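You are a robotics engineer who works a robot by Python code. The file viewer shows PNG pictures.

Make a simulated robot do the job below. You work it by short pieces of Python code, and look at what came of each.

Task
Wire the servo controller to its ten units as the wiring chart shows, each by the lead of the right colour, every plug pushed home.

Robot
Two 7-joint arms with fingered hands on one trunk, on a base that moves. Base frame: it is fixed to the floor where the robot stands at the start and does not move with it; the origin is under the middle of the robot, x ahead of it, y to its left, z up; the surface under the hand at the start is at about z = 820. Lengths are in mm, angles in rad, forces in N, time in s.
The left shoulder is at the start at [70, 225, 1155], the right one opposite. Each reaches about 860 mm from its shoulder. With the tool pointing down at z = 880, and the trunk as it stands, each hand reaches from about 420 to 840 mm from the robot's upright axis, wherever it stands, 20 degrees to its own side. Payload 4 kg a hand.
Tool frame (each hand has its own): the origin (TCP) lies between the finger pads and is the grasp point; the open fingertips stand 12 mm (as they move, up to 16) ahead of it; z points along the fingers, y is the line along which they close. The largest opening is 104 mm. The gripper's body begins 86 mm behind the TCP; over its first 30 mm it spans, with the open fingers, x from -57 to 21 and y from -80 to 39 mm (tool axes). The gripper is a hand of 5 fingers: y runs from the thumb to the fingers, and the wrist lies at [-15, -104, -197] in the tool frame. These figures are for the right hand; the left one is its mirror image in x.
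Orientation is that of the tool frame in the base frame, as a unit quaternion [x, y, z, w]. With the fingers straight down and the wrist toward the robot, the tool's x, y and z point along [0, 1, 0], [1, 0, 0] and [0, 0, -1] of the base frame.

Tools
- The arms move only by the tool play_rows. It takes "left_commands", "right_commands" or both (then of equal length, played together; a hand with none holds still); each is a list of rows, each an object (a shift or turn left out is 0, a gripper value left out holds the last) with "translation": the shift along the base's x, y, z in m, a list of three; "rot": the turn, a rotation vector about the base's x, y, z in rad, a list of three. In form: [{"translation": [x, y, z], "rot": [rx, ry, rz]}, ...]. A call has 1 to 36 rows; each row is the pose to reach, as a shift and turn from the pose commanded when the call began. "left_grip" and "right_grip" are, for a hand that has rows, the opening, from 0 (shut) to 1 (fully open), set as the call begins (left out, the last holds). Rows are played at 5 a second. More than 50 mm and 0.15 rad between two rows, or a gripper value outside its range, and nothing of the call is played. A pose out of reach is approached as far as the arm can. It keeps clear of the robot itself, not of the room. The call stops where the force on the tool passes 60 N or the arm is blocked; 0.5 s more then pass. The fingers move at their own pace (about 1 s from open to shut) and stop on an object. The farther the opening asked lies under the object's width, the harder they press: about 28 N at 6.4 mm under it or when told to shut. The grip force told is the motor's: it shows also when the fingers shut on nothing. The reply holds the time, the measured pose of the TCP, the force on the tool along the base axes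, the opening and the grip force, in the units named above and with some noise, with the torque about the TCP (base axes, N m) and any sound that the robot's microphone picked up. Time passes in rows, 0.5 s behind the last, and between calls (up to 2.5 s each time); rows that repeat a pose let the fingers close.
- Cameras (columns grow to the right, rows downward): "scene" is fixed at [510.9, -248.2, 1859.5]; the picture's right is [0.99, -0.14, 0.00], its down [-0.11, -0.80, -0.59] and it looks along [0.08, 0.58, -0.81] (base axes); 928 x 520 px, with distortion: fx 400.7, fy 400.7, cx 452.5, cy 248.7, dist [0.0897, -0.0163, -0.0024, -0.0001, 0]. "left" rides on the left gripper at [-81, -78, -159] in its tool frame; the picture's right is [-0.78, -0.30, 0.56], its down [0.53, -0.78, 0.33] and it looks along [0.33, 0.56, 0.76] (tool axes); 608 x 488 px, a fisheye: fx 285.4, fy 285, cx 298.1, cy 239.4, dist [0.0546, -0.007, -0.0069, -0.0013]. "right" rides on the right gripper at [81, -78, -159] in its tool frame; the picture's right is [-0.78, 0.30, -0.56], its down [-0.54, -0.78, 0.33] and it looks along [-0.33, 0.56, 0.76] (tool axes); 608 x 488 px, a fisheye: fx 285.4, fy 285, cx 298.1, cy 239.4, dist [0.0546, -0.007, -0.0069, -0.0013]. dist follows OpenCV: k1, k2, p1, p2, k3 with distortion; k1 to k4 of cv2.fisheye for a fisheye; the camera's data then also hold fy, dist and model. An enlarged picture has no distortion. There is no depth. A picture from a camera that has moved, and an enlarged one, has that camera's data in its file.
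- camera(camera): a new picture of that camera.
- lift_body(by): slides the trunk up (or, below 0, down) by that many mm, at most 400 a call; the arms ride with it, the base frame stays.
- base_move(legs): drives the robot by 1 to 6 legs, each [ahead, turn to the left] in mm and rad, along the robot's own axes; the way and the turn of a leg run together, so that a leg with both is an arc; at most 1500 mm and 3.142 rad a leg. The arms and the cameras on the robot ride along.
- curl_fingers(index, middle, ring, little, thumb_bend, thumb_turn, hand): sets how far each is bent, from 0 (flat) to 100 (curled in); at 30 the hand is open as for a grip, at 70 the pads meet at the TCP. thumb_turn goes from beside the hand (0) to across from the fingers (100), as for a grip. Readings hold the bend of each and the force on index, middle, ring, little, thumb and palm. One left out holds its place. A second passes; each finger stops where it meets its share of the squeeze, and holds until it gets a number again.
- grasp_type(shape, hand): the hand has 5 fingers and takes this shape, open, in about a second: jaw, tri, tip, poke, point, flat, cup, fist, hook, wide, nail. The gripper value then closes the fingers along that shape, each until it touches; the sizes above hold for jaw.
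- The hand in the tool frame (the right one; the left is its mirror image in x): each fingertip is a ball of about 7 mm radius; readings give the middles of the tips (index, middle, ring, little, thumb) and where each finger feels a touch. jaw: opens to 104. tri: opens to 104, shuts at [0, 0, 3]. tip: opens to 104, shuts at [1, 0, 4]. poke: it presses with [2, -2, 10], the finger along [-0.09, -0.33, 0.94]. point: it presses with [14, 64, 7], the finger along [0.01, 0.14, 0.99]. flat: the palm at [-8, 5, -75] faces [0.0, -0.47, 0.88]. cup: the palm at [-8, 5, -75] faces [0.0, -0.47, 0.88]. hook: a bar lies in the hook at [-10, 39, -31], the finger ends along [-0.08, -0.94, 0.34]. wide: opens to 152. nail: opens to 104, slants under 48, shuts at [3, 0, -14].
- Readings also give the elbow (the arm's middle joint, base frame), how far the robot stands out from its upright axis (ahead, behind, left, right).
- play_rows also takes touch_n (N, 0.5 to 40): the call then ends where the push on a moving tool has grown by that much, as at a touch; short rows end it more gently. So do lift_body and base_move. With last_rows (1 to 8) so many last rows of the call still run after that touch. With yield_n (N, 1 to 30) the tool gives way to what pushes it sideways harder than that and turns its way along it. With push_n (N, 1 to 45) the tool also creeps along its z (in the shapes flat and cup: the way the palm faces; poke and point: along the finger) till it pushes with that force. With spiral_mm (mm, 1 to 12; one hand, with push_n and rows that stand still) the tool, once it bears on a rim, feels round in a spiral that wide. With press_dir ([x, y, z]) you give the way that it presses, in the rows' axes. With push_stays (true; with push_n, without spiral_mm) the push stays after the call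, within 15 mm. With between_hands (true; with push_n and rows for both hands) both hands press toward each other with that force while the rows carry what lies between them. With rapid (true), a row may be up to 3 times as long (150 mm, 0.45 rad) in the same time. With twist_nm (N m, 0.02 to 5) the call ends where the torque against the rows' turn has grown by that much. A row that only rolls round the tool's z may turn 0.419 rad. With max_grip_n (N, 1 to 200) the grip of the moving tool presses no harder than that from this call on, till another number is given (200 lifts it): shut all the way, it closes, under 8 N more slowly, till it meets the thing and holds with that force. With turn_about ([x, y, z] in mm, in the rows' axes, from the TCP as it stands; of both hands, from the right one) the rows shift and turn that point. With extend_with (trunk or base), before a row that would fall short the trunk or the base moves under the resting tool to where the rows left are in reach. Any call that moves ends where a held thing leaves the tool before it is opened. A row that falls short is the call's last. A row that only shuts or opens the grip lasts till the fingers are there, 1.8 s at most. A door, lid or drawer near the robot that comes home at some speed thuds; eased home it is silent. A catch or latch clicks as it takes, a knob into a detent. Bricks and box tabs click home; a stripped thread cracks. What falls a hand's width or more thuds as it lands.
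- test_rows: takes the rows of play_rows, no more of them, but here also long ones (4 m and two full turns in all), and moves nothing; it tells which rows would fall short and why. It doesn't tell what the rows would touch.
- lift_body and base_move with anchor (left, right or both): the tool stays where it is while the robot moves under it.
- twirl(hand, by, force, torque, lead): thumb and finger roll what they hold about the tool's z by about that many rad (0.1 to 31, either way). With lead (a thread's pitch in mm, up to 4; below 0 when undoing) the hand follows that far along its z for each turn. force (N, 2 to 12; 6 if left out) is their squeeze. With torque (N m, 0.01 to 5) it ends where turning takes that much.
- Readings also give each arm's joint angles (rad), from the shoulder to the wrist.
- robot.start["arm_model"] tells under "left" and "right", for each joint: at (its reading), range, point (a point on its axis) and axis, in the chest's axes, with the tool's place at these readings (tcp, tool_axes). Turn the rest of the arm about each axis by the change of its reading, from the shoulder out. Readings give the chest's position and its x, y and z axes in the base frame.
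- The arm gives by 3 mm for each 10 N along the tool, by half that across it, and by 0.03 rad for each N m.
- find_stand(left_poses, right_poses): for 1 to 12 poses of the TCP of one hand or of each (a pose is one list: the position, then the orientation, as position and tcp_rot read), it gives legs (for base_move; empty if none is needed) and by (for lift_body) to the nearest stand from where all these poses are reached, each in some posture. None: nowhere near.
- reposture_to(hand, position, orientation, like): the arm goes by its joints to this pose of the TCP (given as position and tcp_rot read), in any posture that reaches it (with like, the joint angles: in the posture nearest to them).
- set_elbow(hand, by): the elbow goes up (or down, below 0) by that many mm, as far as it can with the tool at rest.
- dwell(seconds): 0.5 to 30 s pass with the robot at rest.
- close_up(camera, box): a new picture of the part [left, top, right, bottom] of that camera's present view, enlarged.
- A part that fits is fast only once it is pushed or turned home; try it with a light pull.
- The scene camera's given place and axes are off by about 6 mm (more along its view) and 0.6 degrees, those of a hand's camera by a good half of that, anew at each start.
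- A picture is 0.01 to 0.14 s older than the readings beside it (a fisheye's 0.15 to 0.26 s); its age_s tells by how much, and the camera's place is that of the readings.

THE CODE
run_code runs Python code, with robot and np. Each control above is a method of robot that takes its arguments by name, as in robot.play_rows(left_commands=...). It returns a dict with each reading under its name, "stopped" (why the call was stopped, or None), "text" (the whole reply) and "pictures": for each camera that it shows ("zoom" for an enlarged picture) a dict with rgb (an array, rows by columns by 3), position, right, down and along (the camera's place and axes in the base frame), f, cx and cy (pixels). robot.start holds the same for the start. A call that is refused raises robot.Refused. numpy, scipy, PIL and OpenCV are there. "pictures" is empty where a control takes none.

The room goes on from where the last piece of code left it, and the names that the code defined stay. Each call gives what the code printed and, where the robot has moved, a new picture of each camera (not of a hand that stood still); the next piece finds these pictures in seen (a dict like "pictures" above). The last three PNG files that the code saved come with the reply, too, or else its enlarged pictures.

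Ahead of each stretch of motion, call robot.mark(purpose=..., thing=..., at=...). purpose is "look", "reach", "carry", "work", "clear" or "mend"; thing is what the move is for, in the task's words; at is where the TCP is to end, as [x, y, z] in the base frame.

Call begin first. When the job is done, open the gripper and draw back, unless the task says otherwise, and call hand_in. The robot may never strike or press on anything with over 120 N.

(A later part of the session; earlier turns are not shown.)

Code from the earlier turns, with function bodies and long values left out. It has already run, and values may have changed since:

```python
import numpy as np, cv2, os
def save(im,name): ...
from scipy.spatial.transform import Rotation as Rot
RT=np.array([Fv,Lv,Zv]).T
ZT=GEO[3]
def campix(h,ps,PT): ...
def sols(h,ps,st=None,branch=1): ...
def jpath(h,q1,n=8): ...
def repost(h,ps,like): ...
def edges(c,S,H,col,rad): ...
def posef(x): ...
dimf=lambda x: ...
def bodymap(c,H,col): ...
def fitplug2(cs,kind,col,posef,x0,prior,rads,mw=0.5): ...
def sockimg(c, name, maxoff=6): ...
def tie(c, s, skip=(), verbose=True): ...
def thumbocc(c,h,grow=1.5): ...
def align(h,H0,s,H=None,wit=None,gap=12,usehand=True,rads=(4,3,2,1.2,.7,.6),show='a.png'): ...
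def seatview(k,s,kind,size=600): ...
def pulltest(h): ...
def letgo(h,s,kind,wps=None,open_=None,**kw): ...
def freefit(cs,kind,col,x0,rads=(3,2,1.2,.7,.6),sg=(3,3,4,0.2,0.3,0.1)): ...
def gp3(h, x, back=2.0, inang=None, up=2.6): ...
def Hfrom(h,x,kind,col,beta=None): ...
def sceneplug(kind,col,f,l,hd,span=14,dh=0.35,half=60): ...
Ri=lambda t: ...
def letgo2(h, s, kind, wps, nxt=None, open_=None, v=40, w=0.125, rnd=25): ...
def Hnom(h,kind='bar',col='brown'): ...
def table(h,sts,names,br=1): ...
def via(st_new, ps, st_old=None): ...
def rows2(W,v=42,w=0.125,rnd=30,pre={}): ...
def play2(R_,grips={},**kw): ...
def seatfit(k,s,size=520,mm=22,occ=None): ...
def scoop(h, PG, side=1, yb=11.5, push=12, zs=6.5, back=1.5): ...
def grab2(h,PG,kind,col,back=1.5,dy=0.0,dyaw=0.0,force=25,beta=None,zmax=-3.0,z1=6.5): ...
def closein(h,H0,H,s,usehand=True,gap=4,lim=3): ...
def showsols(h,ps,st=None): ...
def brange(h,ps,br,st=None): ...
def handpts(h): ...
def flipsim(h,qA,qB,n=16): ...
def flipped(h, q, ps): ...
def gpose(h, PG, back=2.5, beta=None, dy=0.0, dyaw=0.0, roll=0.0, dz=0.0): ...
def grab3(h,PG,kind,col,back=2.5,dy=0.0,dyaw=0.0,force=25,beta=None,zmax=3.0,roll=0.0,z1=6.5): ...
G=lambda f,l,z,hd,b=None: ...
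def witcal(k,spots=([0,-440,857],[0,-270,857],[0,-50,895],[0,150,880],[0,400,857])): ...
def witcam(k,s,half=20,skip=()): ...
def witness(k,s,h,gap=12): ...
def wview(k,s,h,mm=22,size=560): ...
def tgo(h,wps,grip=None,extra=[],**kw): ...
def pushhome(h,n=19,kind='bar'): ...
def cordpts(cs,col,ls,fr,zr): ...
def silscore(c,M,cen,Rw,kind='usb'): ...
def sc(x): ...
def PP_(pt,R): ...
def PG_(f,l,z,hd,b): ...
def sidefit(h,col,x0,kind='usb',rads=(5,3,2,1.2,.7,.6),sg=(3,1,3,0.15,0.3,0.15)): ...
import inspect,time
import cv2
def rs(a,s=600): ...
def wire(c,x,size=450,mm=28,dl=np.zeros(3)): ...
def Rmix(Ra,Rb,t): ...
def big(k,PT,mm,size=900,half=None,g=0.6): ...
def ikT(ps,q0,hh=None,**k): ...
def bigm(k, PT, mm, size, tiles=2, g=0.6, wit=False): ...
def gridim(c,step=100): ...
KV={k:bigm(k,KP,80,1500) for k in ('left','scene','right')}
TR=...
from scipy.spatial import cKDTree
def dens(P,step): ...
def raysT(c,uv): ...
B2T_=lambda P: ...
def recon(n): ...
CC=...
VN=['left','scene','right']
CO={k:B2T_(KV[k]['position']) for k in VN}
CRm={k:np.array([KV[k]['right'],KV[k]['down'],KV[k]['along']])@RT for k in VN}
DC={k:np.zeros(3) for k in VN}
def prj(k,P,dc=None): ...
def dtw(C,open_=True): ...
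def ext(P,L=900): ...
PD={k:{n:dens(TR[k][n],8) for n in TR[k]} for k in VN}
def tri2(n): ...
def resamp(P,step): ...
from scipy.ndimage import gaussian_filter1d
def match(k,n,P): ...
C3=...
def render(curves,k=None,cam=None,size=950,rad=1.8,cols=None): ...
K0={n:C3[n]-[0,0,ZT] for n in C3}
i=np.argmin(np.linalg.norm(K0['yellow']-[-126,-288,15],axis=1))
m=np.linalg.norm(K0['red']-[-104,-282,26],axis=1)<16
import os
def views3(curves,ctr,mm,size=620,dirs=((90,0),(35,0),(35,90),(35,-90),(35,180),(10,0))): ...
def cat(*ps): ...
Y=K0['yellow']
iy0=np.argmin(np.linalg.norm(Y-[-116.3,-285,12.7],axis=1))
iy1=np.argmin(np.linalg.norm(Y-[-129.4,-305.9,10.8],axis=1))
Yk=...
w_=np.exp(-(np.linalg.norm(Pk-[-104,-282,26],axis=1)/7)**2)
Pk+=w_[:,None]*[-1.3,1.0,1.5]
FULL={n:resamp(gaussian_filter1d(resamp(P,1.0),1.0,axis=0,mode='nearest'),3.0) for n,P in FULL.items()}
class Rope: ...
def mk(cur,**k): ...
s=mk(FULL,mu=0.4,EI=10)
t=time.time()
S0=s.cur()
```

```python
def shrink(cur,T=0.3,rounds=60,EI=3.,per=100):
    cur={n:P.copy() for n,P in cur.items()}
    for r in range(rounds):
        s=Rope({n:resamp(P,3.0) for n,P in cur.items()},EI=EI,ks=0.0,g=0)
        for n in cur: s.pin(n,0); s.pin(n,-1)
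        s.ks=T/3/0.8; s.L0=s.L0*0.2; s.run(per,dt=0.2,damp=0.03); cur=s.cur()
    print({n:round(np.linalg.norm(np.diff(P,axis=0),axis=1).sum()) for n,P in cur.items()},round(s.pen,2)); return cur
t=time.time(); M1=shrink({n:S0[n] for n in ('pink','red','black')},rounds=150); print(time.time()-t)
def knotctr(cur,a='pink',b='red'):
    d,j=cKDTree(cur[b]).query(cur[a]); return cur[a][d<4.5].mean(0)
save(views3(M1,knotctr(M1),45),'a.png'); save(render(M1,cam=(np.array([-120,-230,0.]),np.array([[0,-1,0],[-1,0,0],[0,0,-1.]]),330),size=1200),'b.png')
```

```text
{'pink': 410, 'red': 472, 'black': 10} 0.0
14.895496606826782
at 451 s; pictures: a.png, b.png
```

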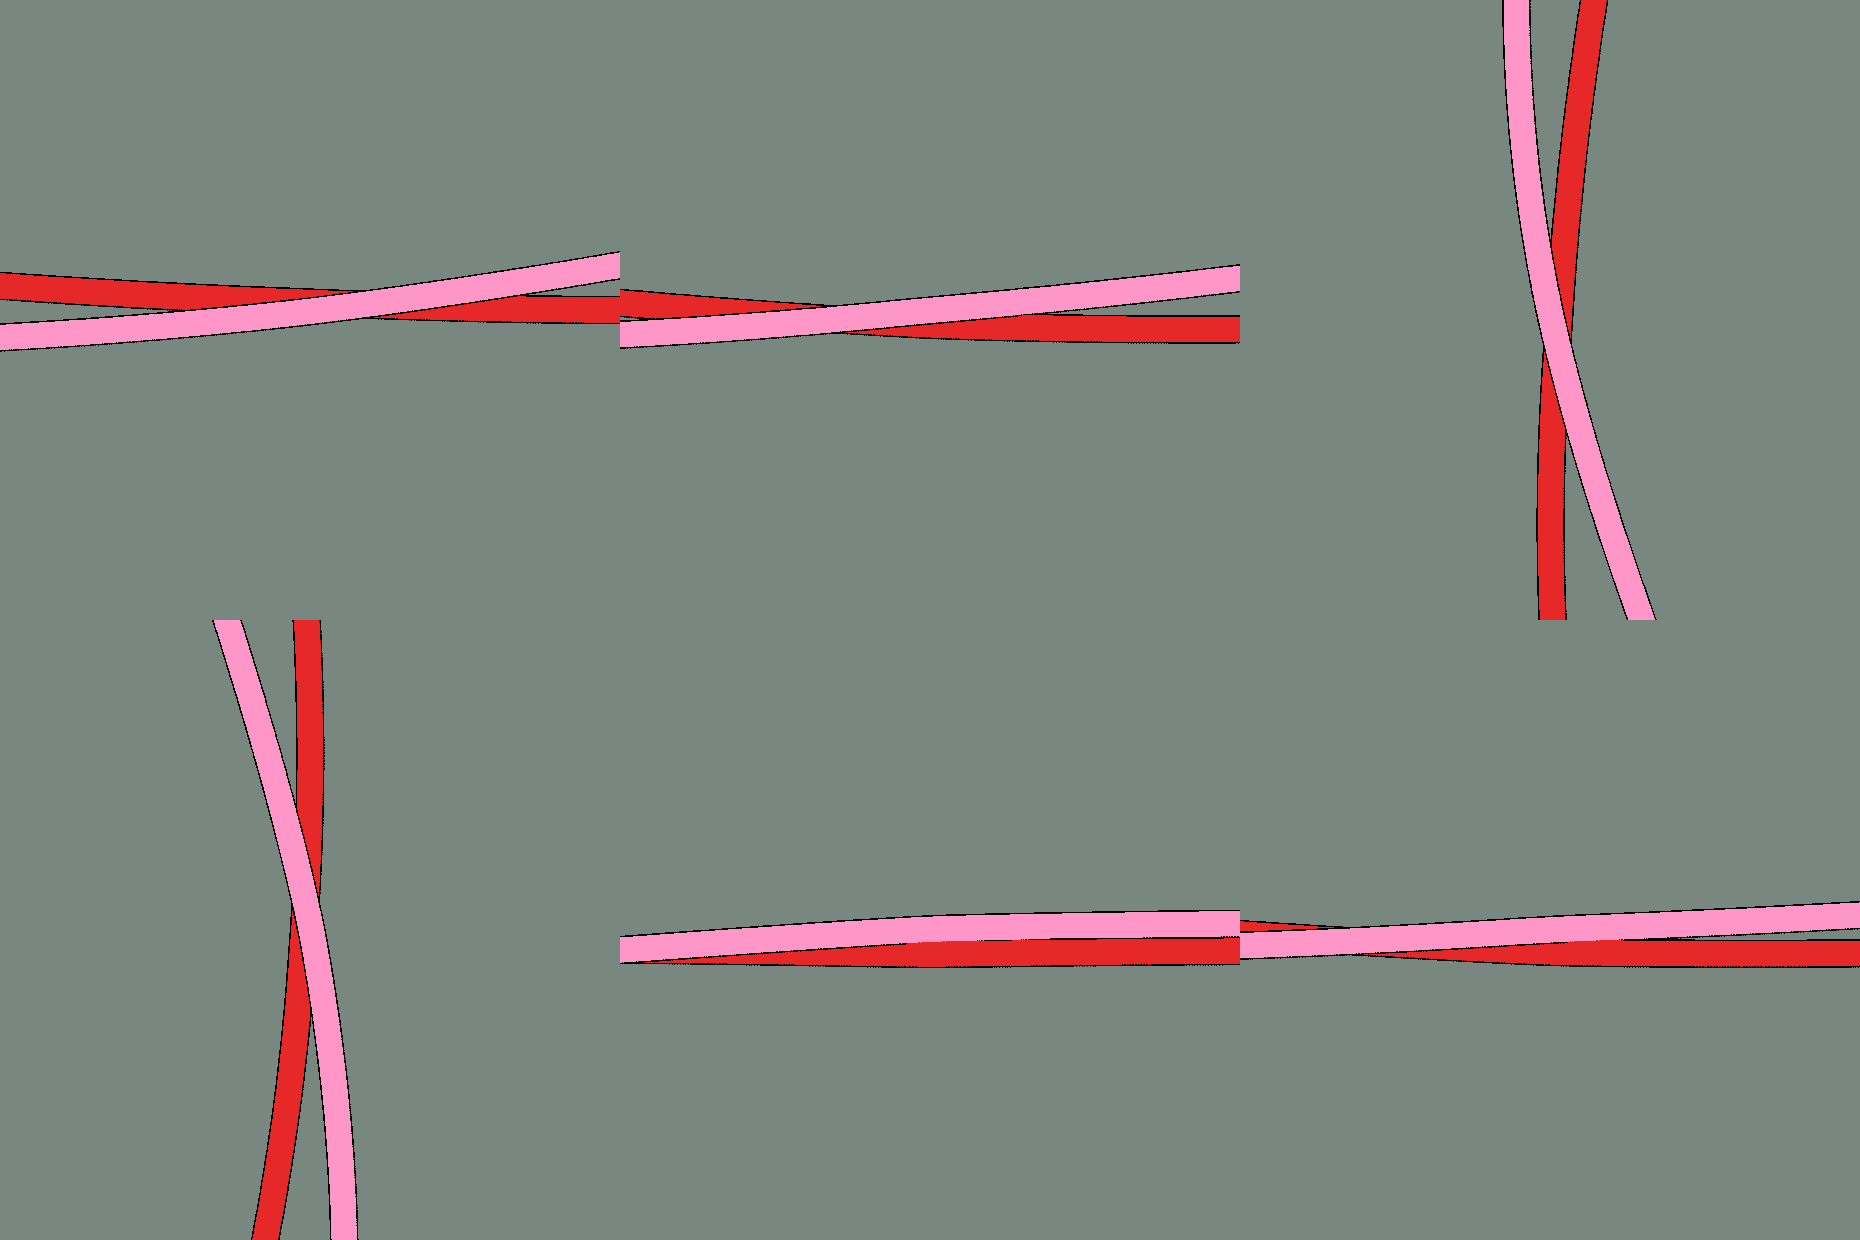

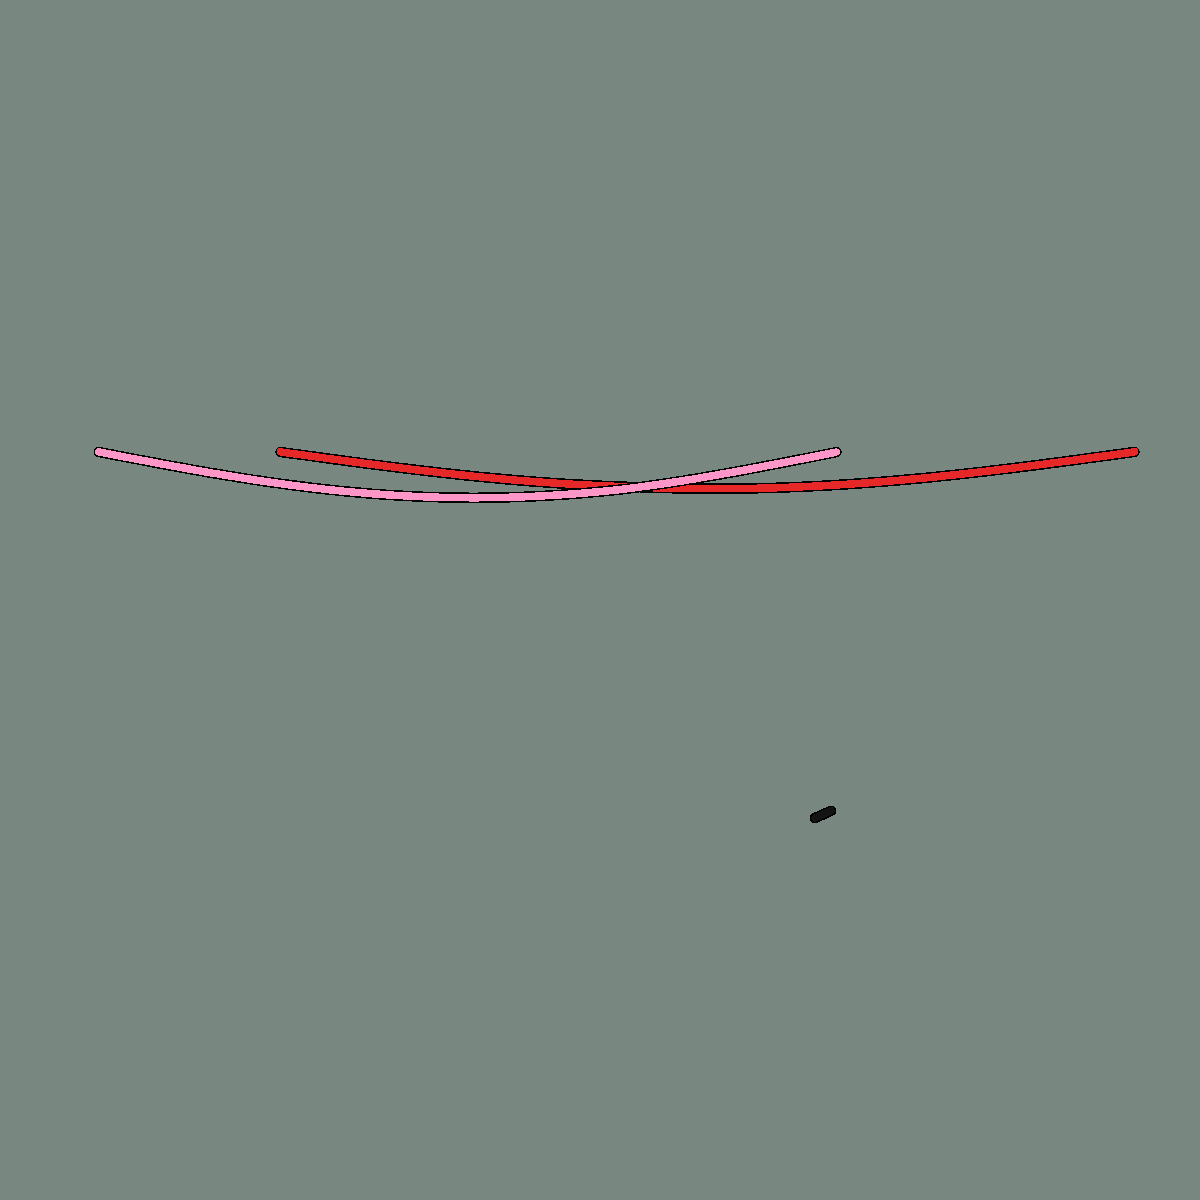

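```python
def shrink(cur,T=0.3,rounds=60,EI=3.,per=100,pins=None,snap=None):
    cur={n:P.copy() for n,P in cur.items()}; pen=0; last=1e9
    for r in range(rounds):
        s=Rope({n:resamp(P,3.0) for n,P in cur.items()},EI=EI,ks=0.0,g=0)
        for n in cur: s.pin(n,0); s.pin(n,-1)
        s.ks=T/3/0.8; s.L0=s.L0*0.2
        for t in range(per):
            if t%4==0: s.n=0
            s.step(dt=0.2,damp=0.05); pen=max(pen,s.pen); v=np.linalg.norm(s.V,axis=1); s.V*=np.minimum(1,0.5/(v+1e-9))[:,None]
        cur=s.cur()
        if snap is not None and r%10==0: snap.append(cur)
    print({n:round(np.linalg.norm(np.diff(P,axis=0),axis=1).sum()) for n,P in cur.items()},'max pen',round(pen,2)); return cur
TOP=lambda cur,ctr=(-120,-230,0),mm=330,size=900:render(cur,cam=(np.array(ctr,float),np.array([[0,-1,0],[-1,0,0],[0,0,-1.]]),mm),size=size)
t=time.time(); sn=[]; M1=shrink({n:S0[n] for n in ('pink','red','black')},rounds=120,snap=sn); print(time.time()-t)
save(np.vstack([np.hstack([TOP(c,(-110,-270,0),130,450) for c in sn[i:i+4]]) for i in (0,4,8)]),'a.png')
sn2=[]; M2=shrink(S0,rounds=120,snap=sn2); print(time.time()-t)
save(np.vstack([np.hstack([TOP(c,(-110,-250,0),130,450) for c in sn2[i:i+4]]) for i in (0,4,8)]),'b.png')
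```

```text
{'pink': 415, 'red': 474, 'black': 10} max pen 0.45
12.060881853103638
{'pink': 513, 'red': 547, 'yellow': 510, 'black': 403, 'blue': 485, 'white': 161} max pen 0.58
34.93884634971619
at 451 s; pictures: a.png, b.png
```

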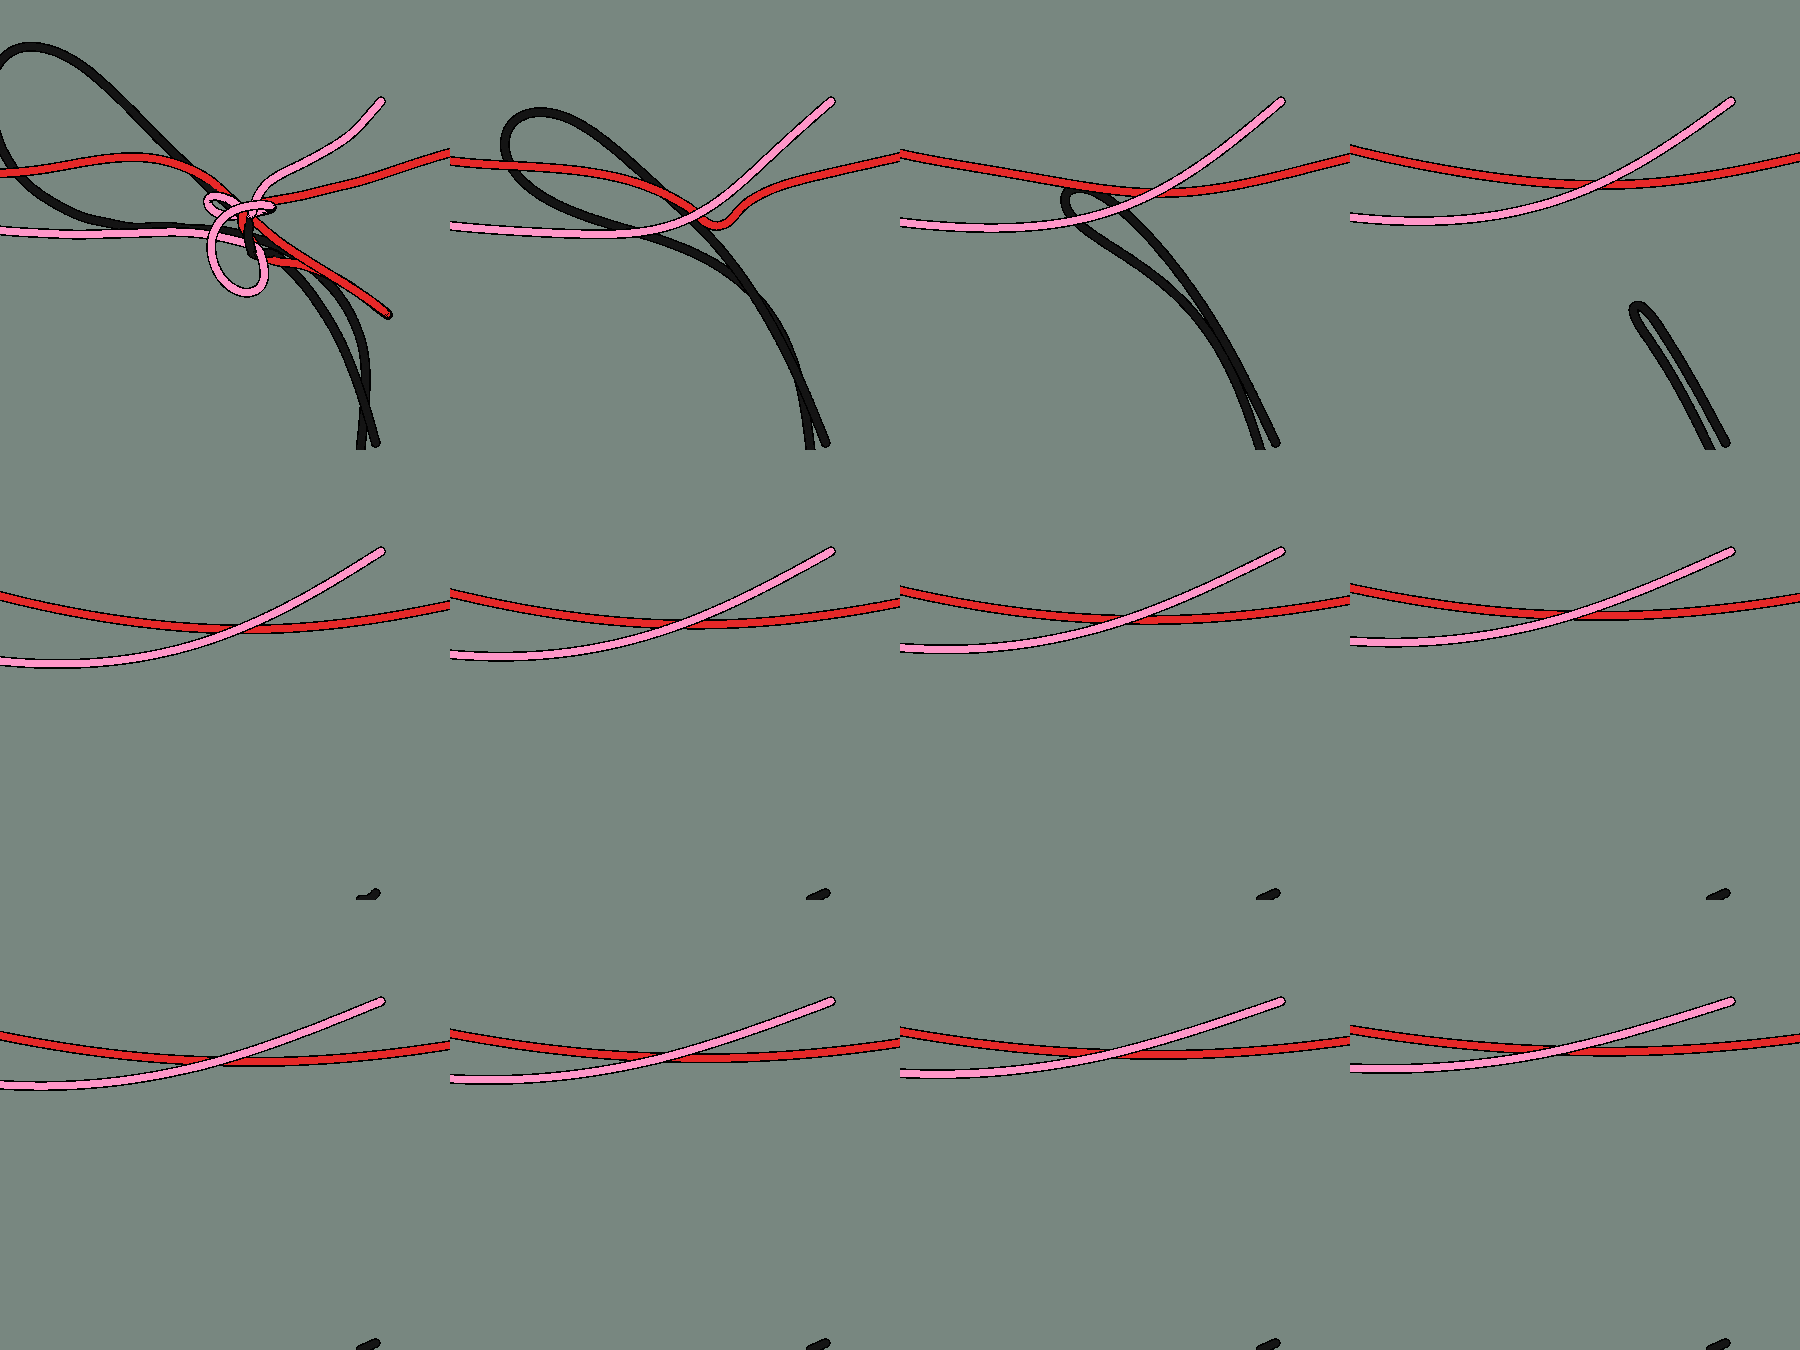

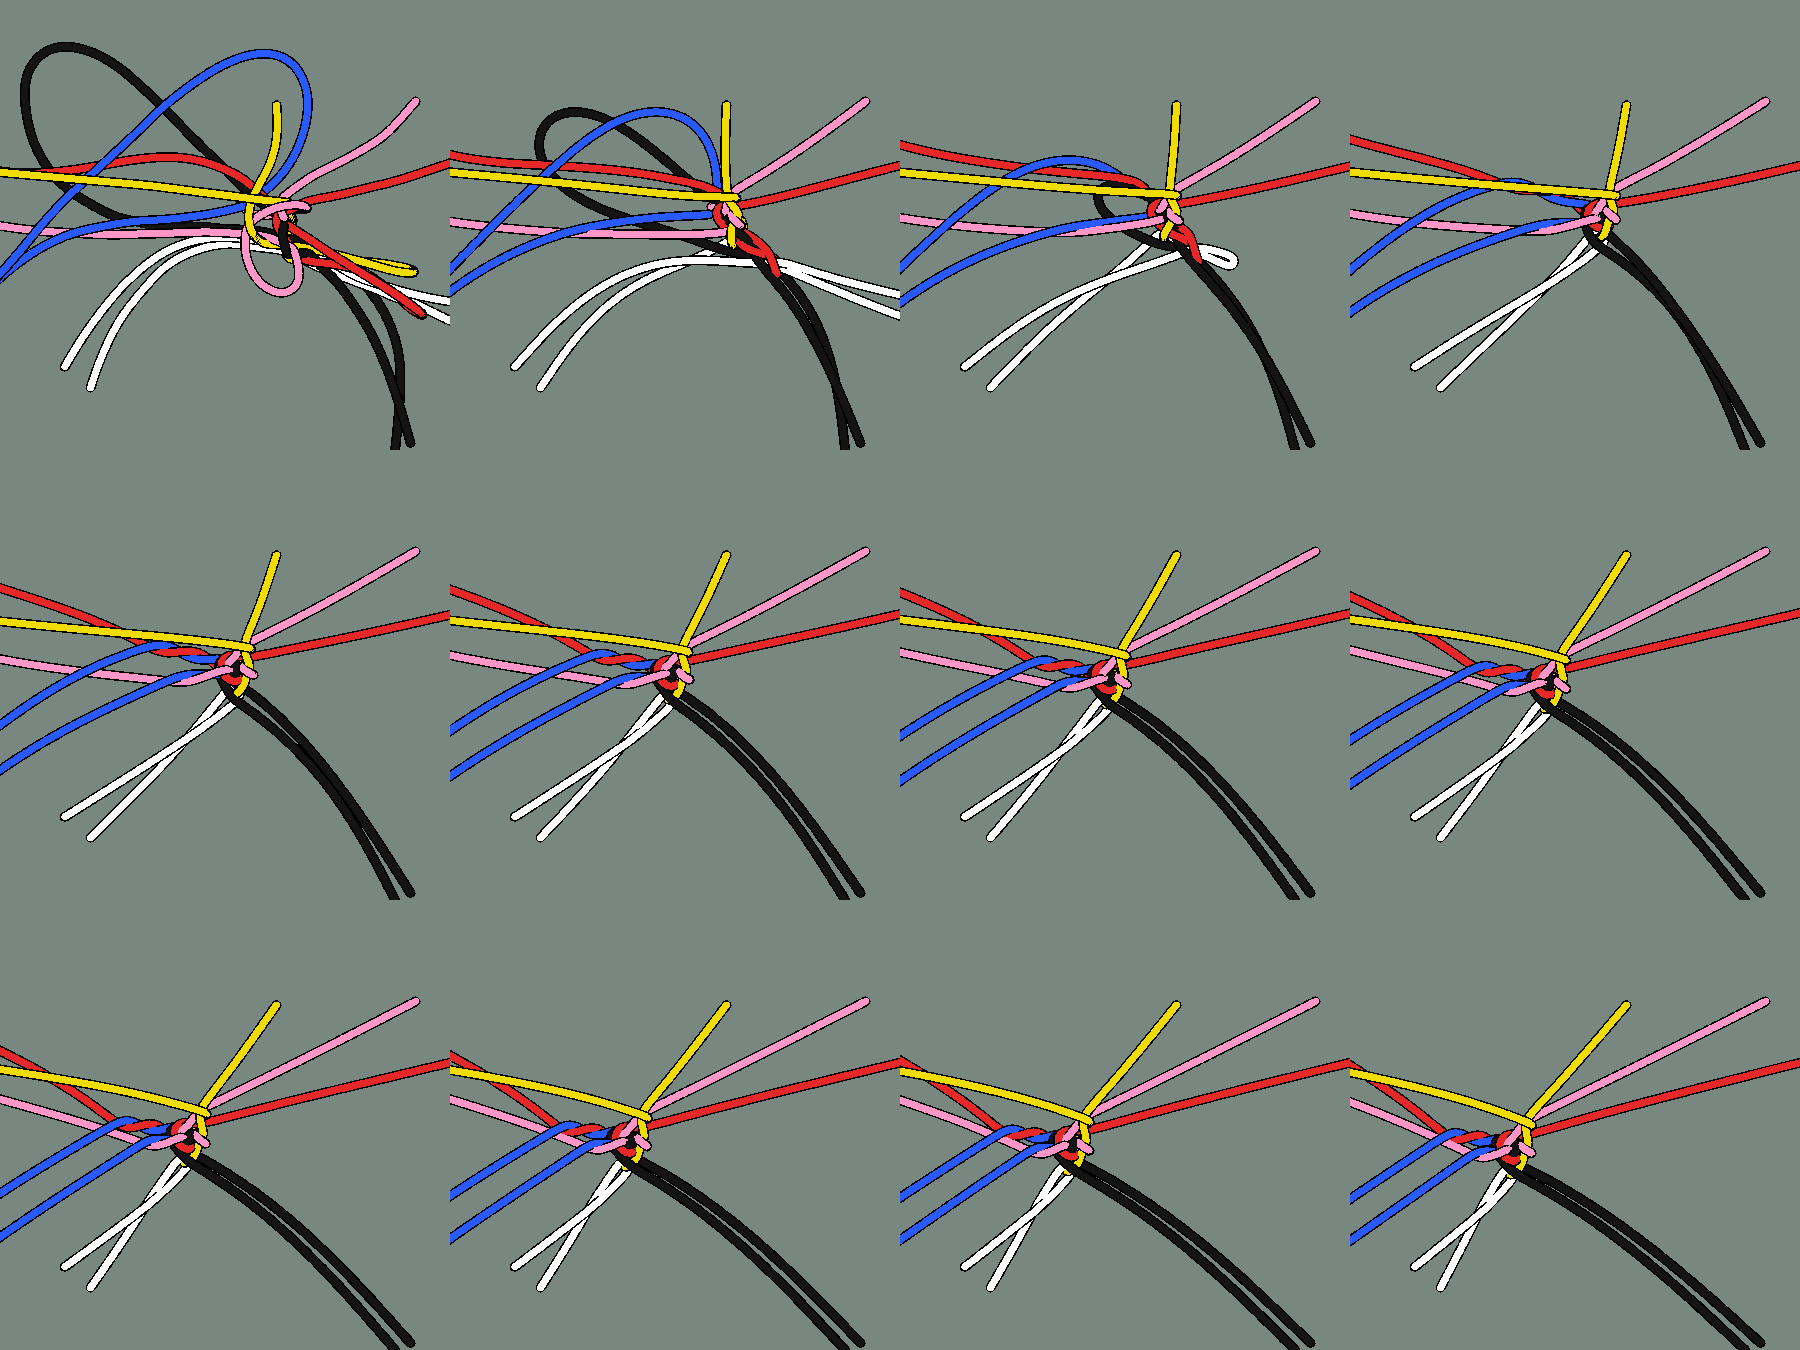

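```python
import itertools
def closed(n,P):
    if n in ('pink','red','yellow'): return cat(P,[P[-1]+[200,0,0],P[0]+[200,0,0],P[0]])
    return cat(P,[P[0]])
def link(A,Bc,seed=0):
    Q=Rot.from_rotvec(np.random.RandomState(seed).randn(3)*.02).as_matrix(); A=A@Q; Bc=Bc@Q; a,da=A[:-1,None],np.diff(A,axis=0)[:,None]; b,db=Bc[None,:-1],np.diff(Bc,axis=0)[None]
    cr=lambda u,v:u[...,0]*v[...,1]-u[...,1]*v[...,0]; D=cr(da,db)+1e-15; t=cr(b-a,db)/D; u=cr(b-a,da)/D; m=(t>=0)&(t<1)&(u>=0)&(u<1); ov=(a[...,2]+t*da[...,2])>(b[...,2]+u*db[...,2]); return int((np.sign(D)*(m&ov)).sum())
print({(a,b):link(closed(a,S0[a]),closed(b,S0[b])) for a,b in itertools.combinations(S0,2)})
t=time.time(); sets=[('pink','red','yellow'),('pink','red','yellow','black'),('pink','red','blue'),('pink','red','blue','black'),('pink','red','white'),('pink','red','yellow','white'),('pink','red','yellow','blue'),('pink','red','yellow','white','black')]; MM={}
for ss in sets: MM[ss]=shrink({n:S0[n] for n in ss},rounds=60)
print(time.time()-t)
ims=[TOP(MM[ss],(-100,-230,0),90,470) for ss in sets]; save(np.vstack([np.hstack(ims[:4]),np.hstack(ims[4:])]),'a.png')
```

```text
{('pink', 'red'): -1, ('pink', 'yellow'): -2, ('pink', 'black'): 0, ('pink', 'blue'): 1, ('pink', 'white'): 0, ('red', 'yellow'): -1, ('red', 'black'): 0, ('red', 'blue'): 1, ('red', 'white'): 0, ('yellow', 'black'): 1, ('yellow', 'blue'): 0, ('yellow', 'white'): 1, ('black', 'blue'): -1, ('black', 'white'): 0, ('blue', 'white'): 0}
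{'pink': 449, 'red': 483, 'yellow': 462} max pen 0.55
{'pink': 491, 'red': 526, 'yellow': 496, 'black': 350} max pen 0.56
{'pink': 438, 'red': 508, 'blue': 436} max pen 0.53
{'pink': 449, 'red': 503, 'blue': 571, 'black': 368} max pen 0.55
{'pink': 429, 'red': 484, 'white': 19} max pen 0.4
{'pink': 451, 'red': 489, 'yellow': 518, 'white': 206} max pen 0.54
{'pink': 486, 'red': 499, 'yellow': 454, 'blue': 540} max pen 0.57
{'pink': 502, 'red': 534, 'yellow': 513, 'white': 255, 'black': 339} max pen 0.58
67.2944266796112
at 451 s; pictures: a.png
```

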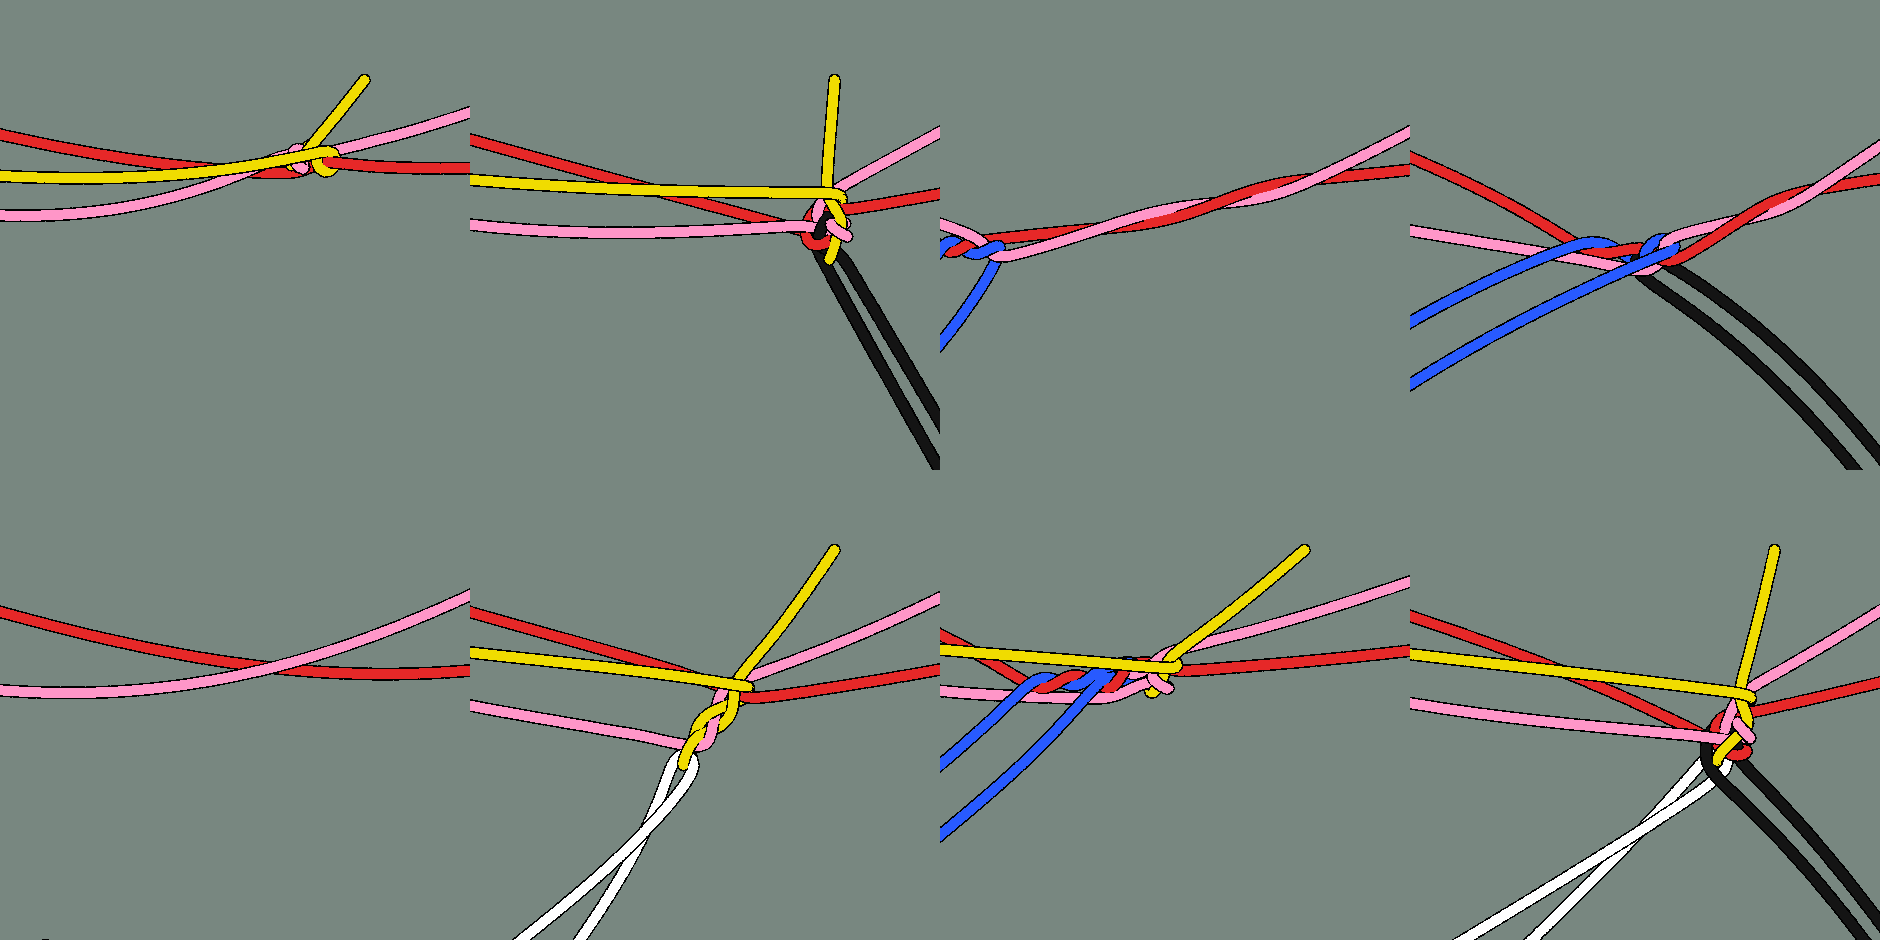

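```python
def kpos(s):
    c=s.cur(); d,j=cKDTree(c['pink']).query(c['black']); return c['black'][d<4.5].mean(0).round() if (d<4.5).any() else None
def path(s,n,i,wps,v=0.4,lim=25,every=50):
    for w_ in wps:
        p0=s.X[s.ix(n,i)].copy(); m=max(1,int(np.linalg.norm(np.array(w_)-p0)/every))
        for t in range(1,m+1):
            o=s.move(n,i,p0+(np.array(w_)-p0)*t/m,v=v,lim=lim); print(s.X[s.ix(n,i)].round(),'T %.1f'%np.mean(o[-5:]),'knot',kpos(s),'pen %.1f'%s.pen,{k:v_ for k,v_ in s.ends().items() if max(v_)>.3})
            if np.mean(o[-4:])>lim: return False
    return True
t=time.time(); sA=mk(S0,mu=0.5,EI=10); sA.pin('black',0)
path(sA,'black',-1,[(-230,-300,60),(-170,-100,90),(-120,200,70),(-90,560,50)]); print(time.time()-t)
c=sA.cur(); save(np.hstack([TOP(c,(-120,0,0),600,900),TOP(c,kpos(sA),70,900)]),'a.png')
```

```text
[-230. -301.   59.] T 0.2 knot [-107. -271.   21.] pen 0.0 {}
[-215. -251.   67.] T 0.2 knot [-109. -249.    9.] pen 0.0 {}
[-201. -202.   74.] T 0.3 knot [-112. -261.   11.] pen 0.0 {}
[-186. -153.   82.] T 0.5 knot [-111. -263.   13.] pen 0.0 {'black': (np.float64(-0.0), np.float64(0.5))}
[-171. -103.   89.] T 0.5 knot [-118. -257.   14.] pen 0.0 {'black': (np.float64(0.0), np.float64(0.5))}
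[-163.  -56.   86.] T 0.5 knot [-106. -259.   12.] pen 0.0 {'black': (np.float64(0.0), np.float64(0.5))}
[-154.   -5.   83.] T 0.5 knot [-109. -260.   13.] pen 0.0 {'black': (np.float64(0.0), np.float64(0.5))}
[-146.   46.   80.] T 0.5 knot [-106. -256.   10.] pen 0.0 {'black': (np.float64(0.1), np.float64(0.5))}
[-137.   97.   77.] T 0.6 knot [-106. -253.    9.] pen 0.0 {'black': (np.float64(0.1), np.float64(0.7))}
[-129.  148.   73.] T 0.7 knot [-105. -251.    9.] pen 0.0 {'black': (np.float64(0.1), np.float64(0.7))}
[-120.  200.   70.] T 0.6 knot [-104. -251.    9.] pen 0.0 {'black': (np.float64(0.1), np.float64(0.6))}
[-116.  247.   67.] T 0.5 knot [-104. -251.    9.] pen 0.0 {'black': (np.float64(0.1), np.float64(0.5))}
[-112.  299.   64.] T 0.6 knot [-110. -247.   10.] pen 0.0 {'black': (np.float64(0.1), np.float64(0.6))}
[-107.  351.   62.] T 1.0 knot [-121. -253.   16.] pen 0.0 {'black': (np.float64(0.1), np.float64(0.8))}
[-103.  403.   59.] T 1.5 knot [-124. -241.   10.] pen 0.1 {'black': (np.float64(0.8), np.float64(1.7))}
[-99. 454.  56.] T 3.5 knot [-142. -229.   12.] pen 0.1 {'pink': (np.float64(0.0), np.float64(0.4)), 'red': (np.float64(0.0), np.float64(0.7)), 'black': (np.float64(2.6), np.float64(3.6))}
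[-94. 506.  53.] T 5.5 knot [-168. -221.   13.] pen 0.1 {'pink': (np.float64(0.0), np.float64(1.6)), 'black': (np.float64(4.6), np.float64(5.8))}
[-90. 558.  50.] T 8.1 knot [-188. -216.   14.] pen 0.1 {'pink': (np.float64(0.0), np.float64(1.5)), 'black': (np.float64(7.4), np.float64(8.3))}
34.00247573852539
at 451 s; pictures: a.png
```

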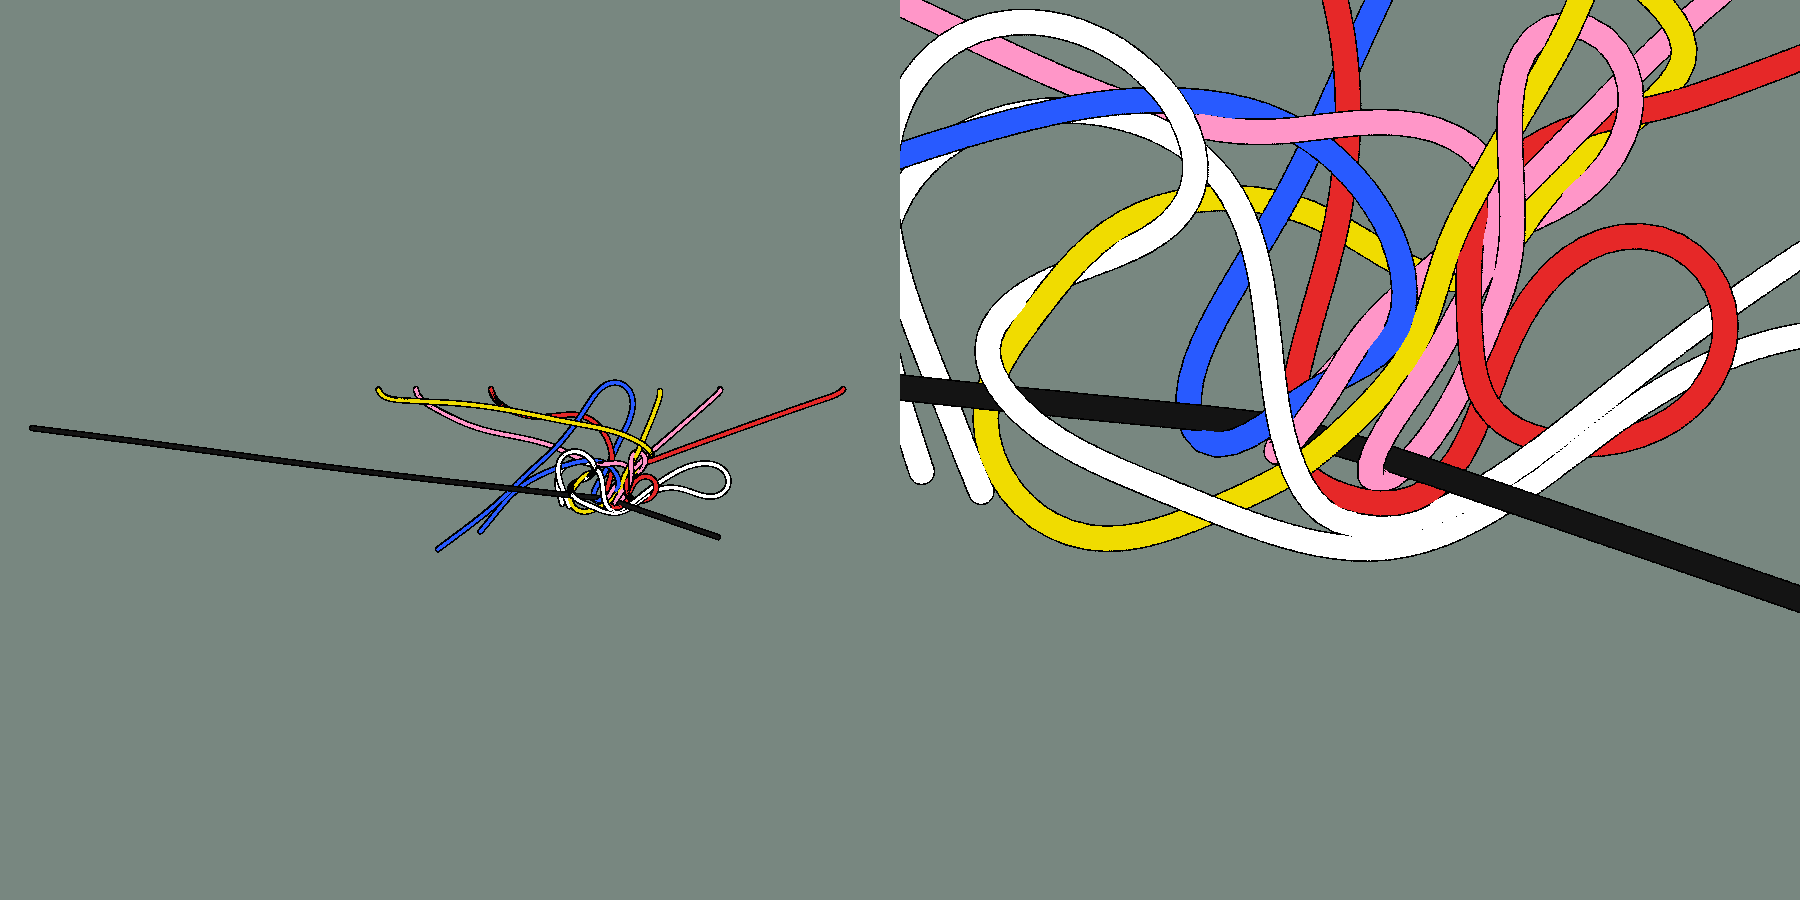

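```python
def mv2(s,targets,v=0.4,lim=12,every=60,names=None,verbose=True):
    ks=[s.ix(n,i) for n,i,_ in targets]; ds=[np.array(t,float)-s.X[k] for k,(_,_,t) in zip(ks,targets)]; Lm=max(np.linalg.norm(d) for d in ds); n=int(Lm/v/0.1/100); hist=[]
    for k,d in zip(ks,ds): s.fix[k]=d/(n*10.)
    ok=True
    for t in range(n):
        s.run(100); hist.append(sum(s.T[k if i>=0 else k-1] for k,(_,i,_) in zip(ks,targets)))
        if verbose and (t+1)%int(every/(v*10))==0: print(' ',s.X[ks[0]].round(),'F %.1f'%np.mean(hist[-5:]),'ring',ringl(s),' '.join('%s %.1f/%.1f'%(k[:2],*v_) for k,v_ in s.ends().items() if max(v_)>.3))
        if np.mean(hist[-5:])>lim: ok=False; print('  limit; ring',ringl(s)); break
    for k in ks: s.fix[k]=np.zeros(3)
    return ok
def ringl(s,n='black'): return round(s.cur()[n][:,1].min())
t=time.time(); R_={}
for mu in (0.3,0.6):
    print('mu',mu); s=mk(S0,mu=mu,EI=10)
    mv2(s,[('black',-1,(-200,-200,80)),('black',0,(-215,-200,80))],verbose=False)
    mv2(s,[('black',-1,(-130,420,60)),('black',0,(-145,420,60))]); R_[mu]=s.cur(); print(time.time()-t)
save(np.vstack([np.hstack([TOP(c,(-120,-150,0),400,800),TOP(c,c['black'][c['black'][:,1].argmin()],70,800)]) for c in R_.values()]),'a.png')
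```

```text
mu 0.3
  [-193. -140.   78.] F 0.6 ring -288 
  [-187.  -81.   76.] F 0.7 ring -268 bl 0.4/0.3
  [-180.  -21.   74.] F 0.8 ring -256 bl 0.4/0.4
  [-173.   38.   72.] F 0.8 ring -251 bl 0.4/0.4
  [-166.   98.   70.] F 0.8 ring -253 bl 0.4/0.4
  [-160.  158.   68.] F 1.7 ring -231 re 0.0/0.5 bl 1.0/0.8
  [-153.  217.   67.] F 3.4 ring -183 pi -0.0/1.7 re 0.0/0.4 ye 0.0/0.4 bl 1.4/1.9
  [-146.  277.   65.] F 5.0 ring -131 pi 0.0/2.8 re 0.0/0.5 ye 0.0/0.8 bl 2.3/2.7
  [-139.  337.   63.] F 8.0 ring -86 pi 0.0/4.8 re 0.0/0.9 ye 0.0/1.4 bl 3.9/4.3
  [-133.  396.   61.] F 11.2 ring -39 pi 0.0/6.8 re 0.0/0.9 ye 0.0/2.0 bl 5.6/5.7
  limit; ring -21
27.62915325164795
mu 0.6
  [-193. -140.   78.] F 0.7 ring -287 bl 0.4/0.4
  [-187.  -81.   76.] F 1.0 ring -263 bl 0.6/0.4
  [-180.  -21.   74.] F 1.1 ring -245 re 0.0/0.4 bl 0.5/0.5
  [-173.   38.   72.] F 1.1 ring -227 re 0.0/0.5 bl 0.5/0.5
  [-166.   98.   70.] F 1.0 ring -219 bl 0.4/0.6
  [-160.  158.   68.] F 0.7 ring -220 bl 0.3/0.4
  [-153.  217.   67.] F 5.0 ring -192 pi 0.0/2.3 re 0.0/0.8 ye 0.0/1.6 bl 3.0/3.0
  [-146.  277.   65.] F 11.8 ring -161 pi 0.0/6.4 re 0.0/1.3 ye 0.0/4.4 bl 6.1/6.3
  limit; ring -159
49.966453075408936
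at 451 s; pictures: a.png
```

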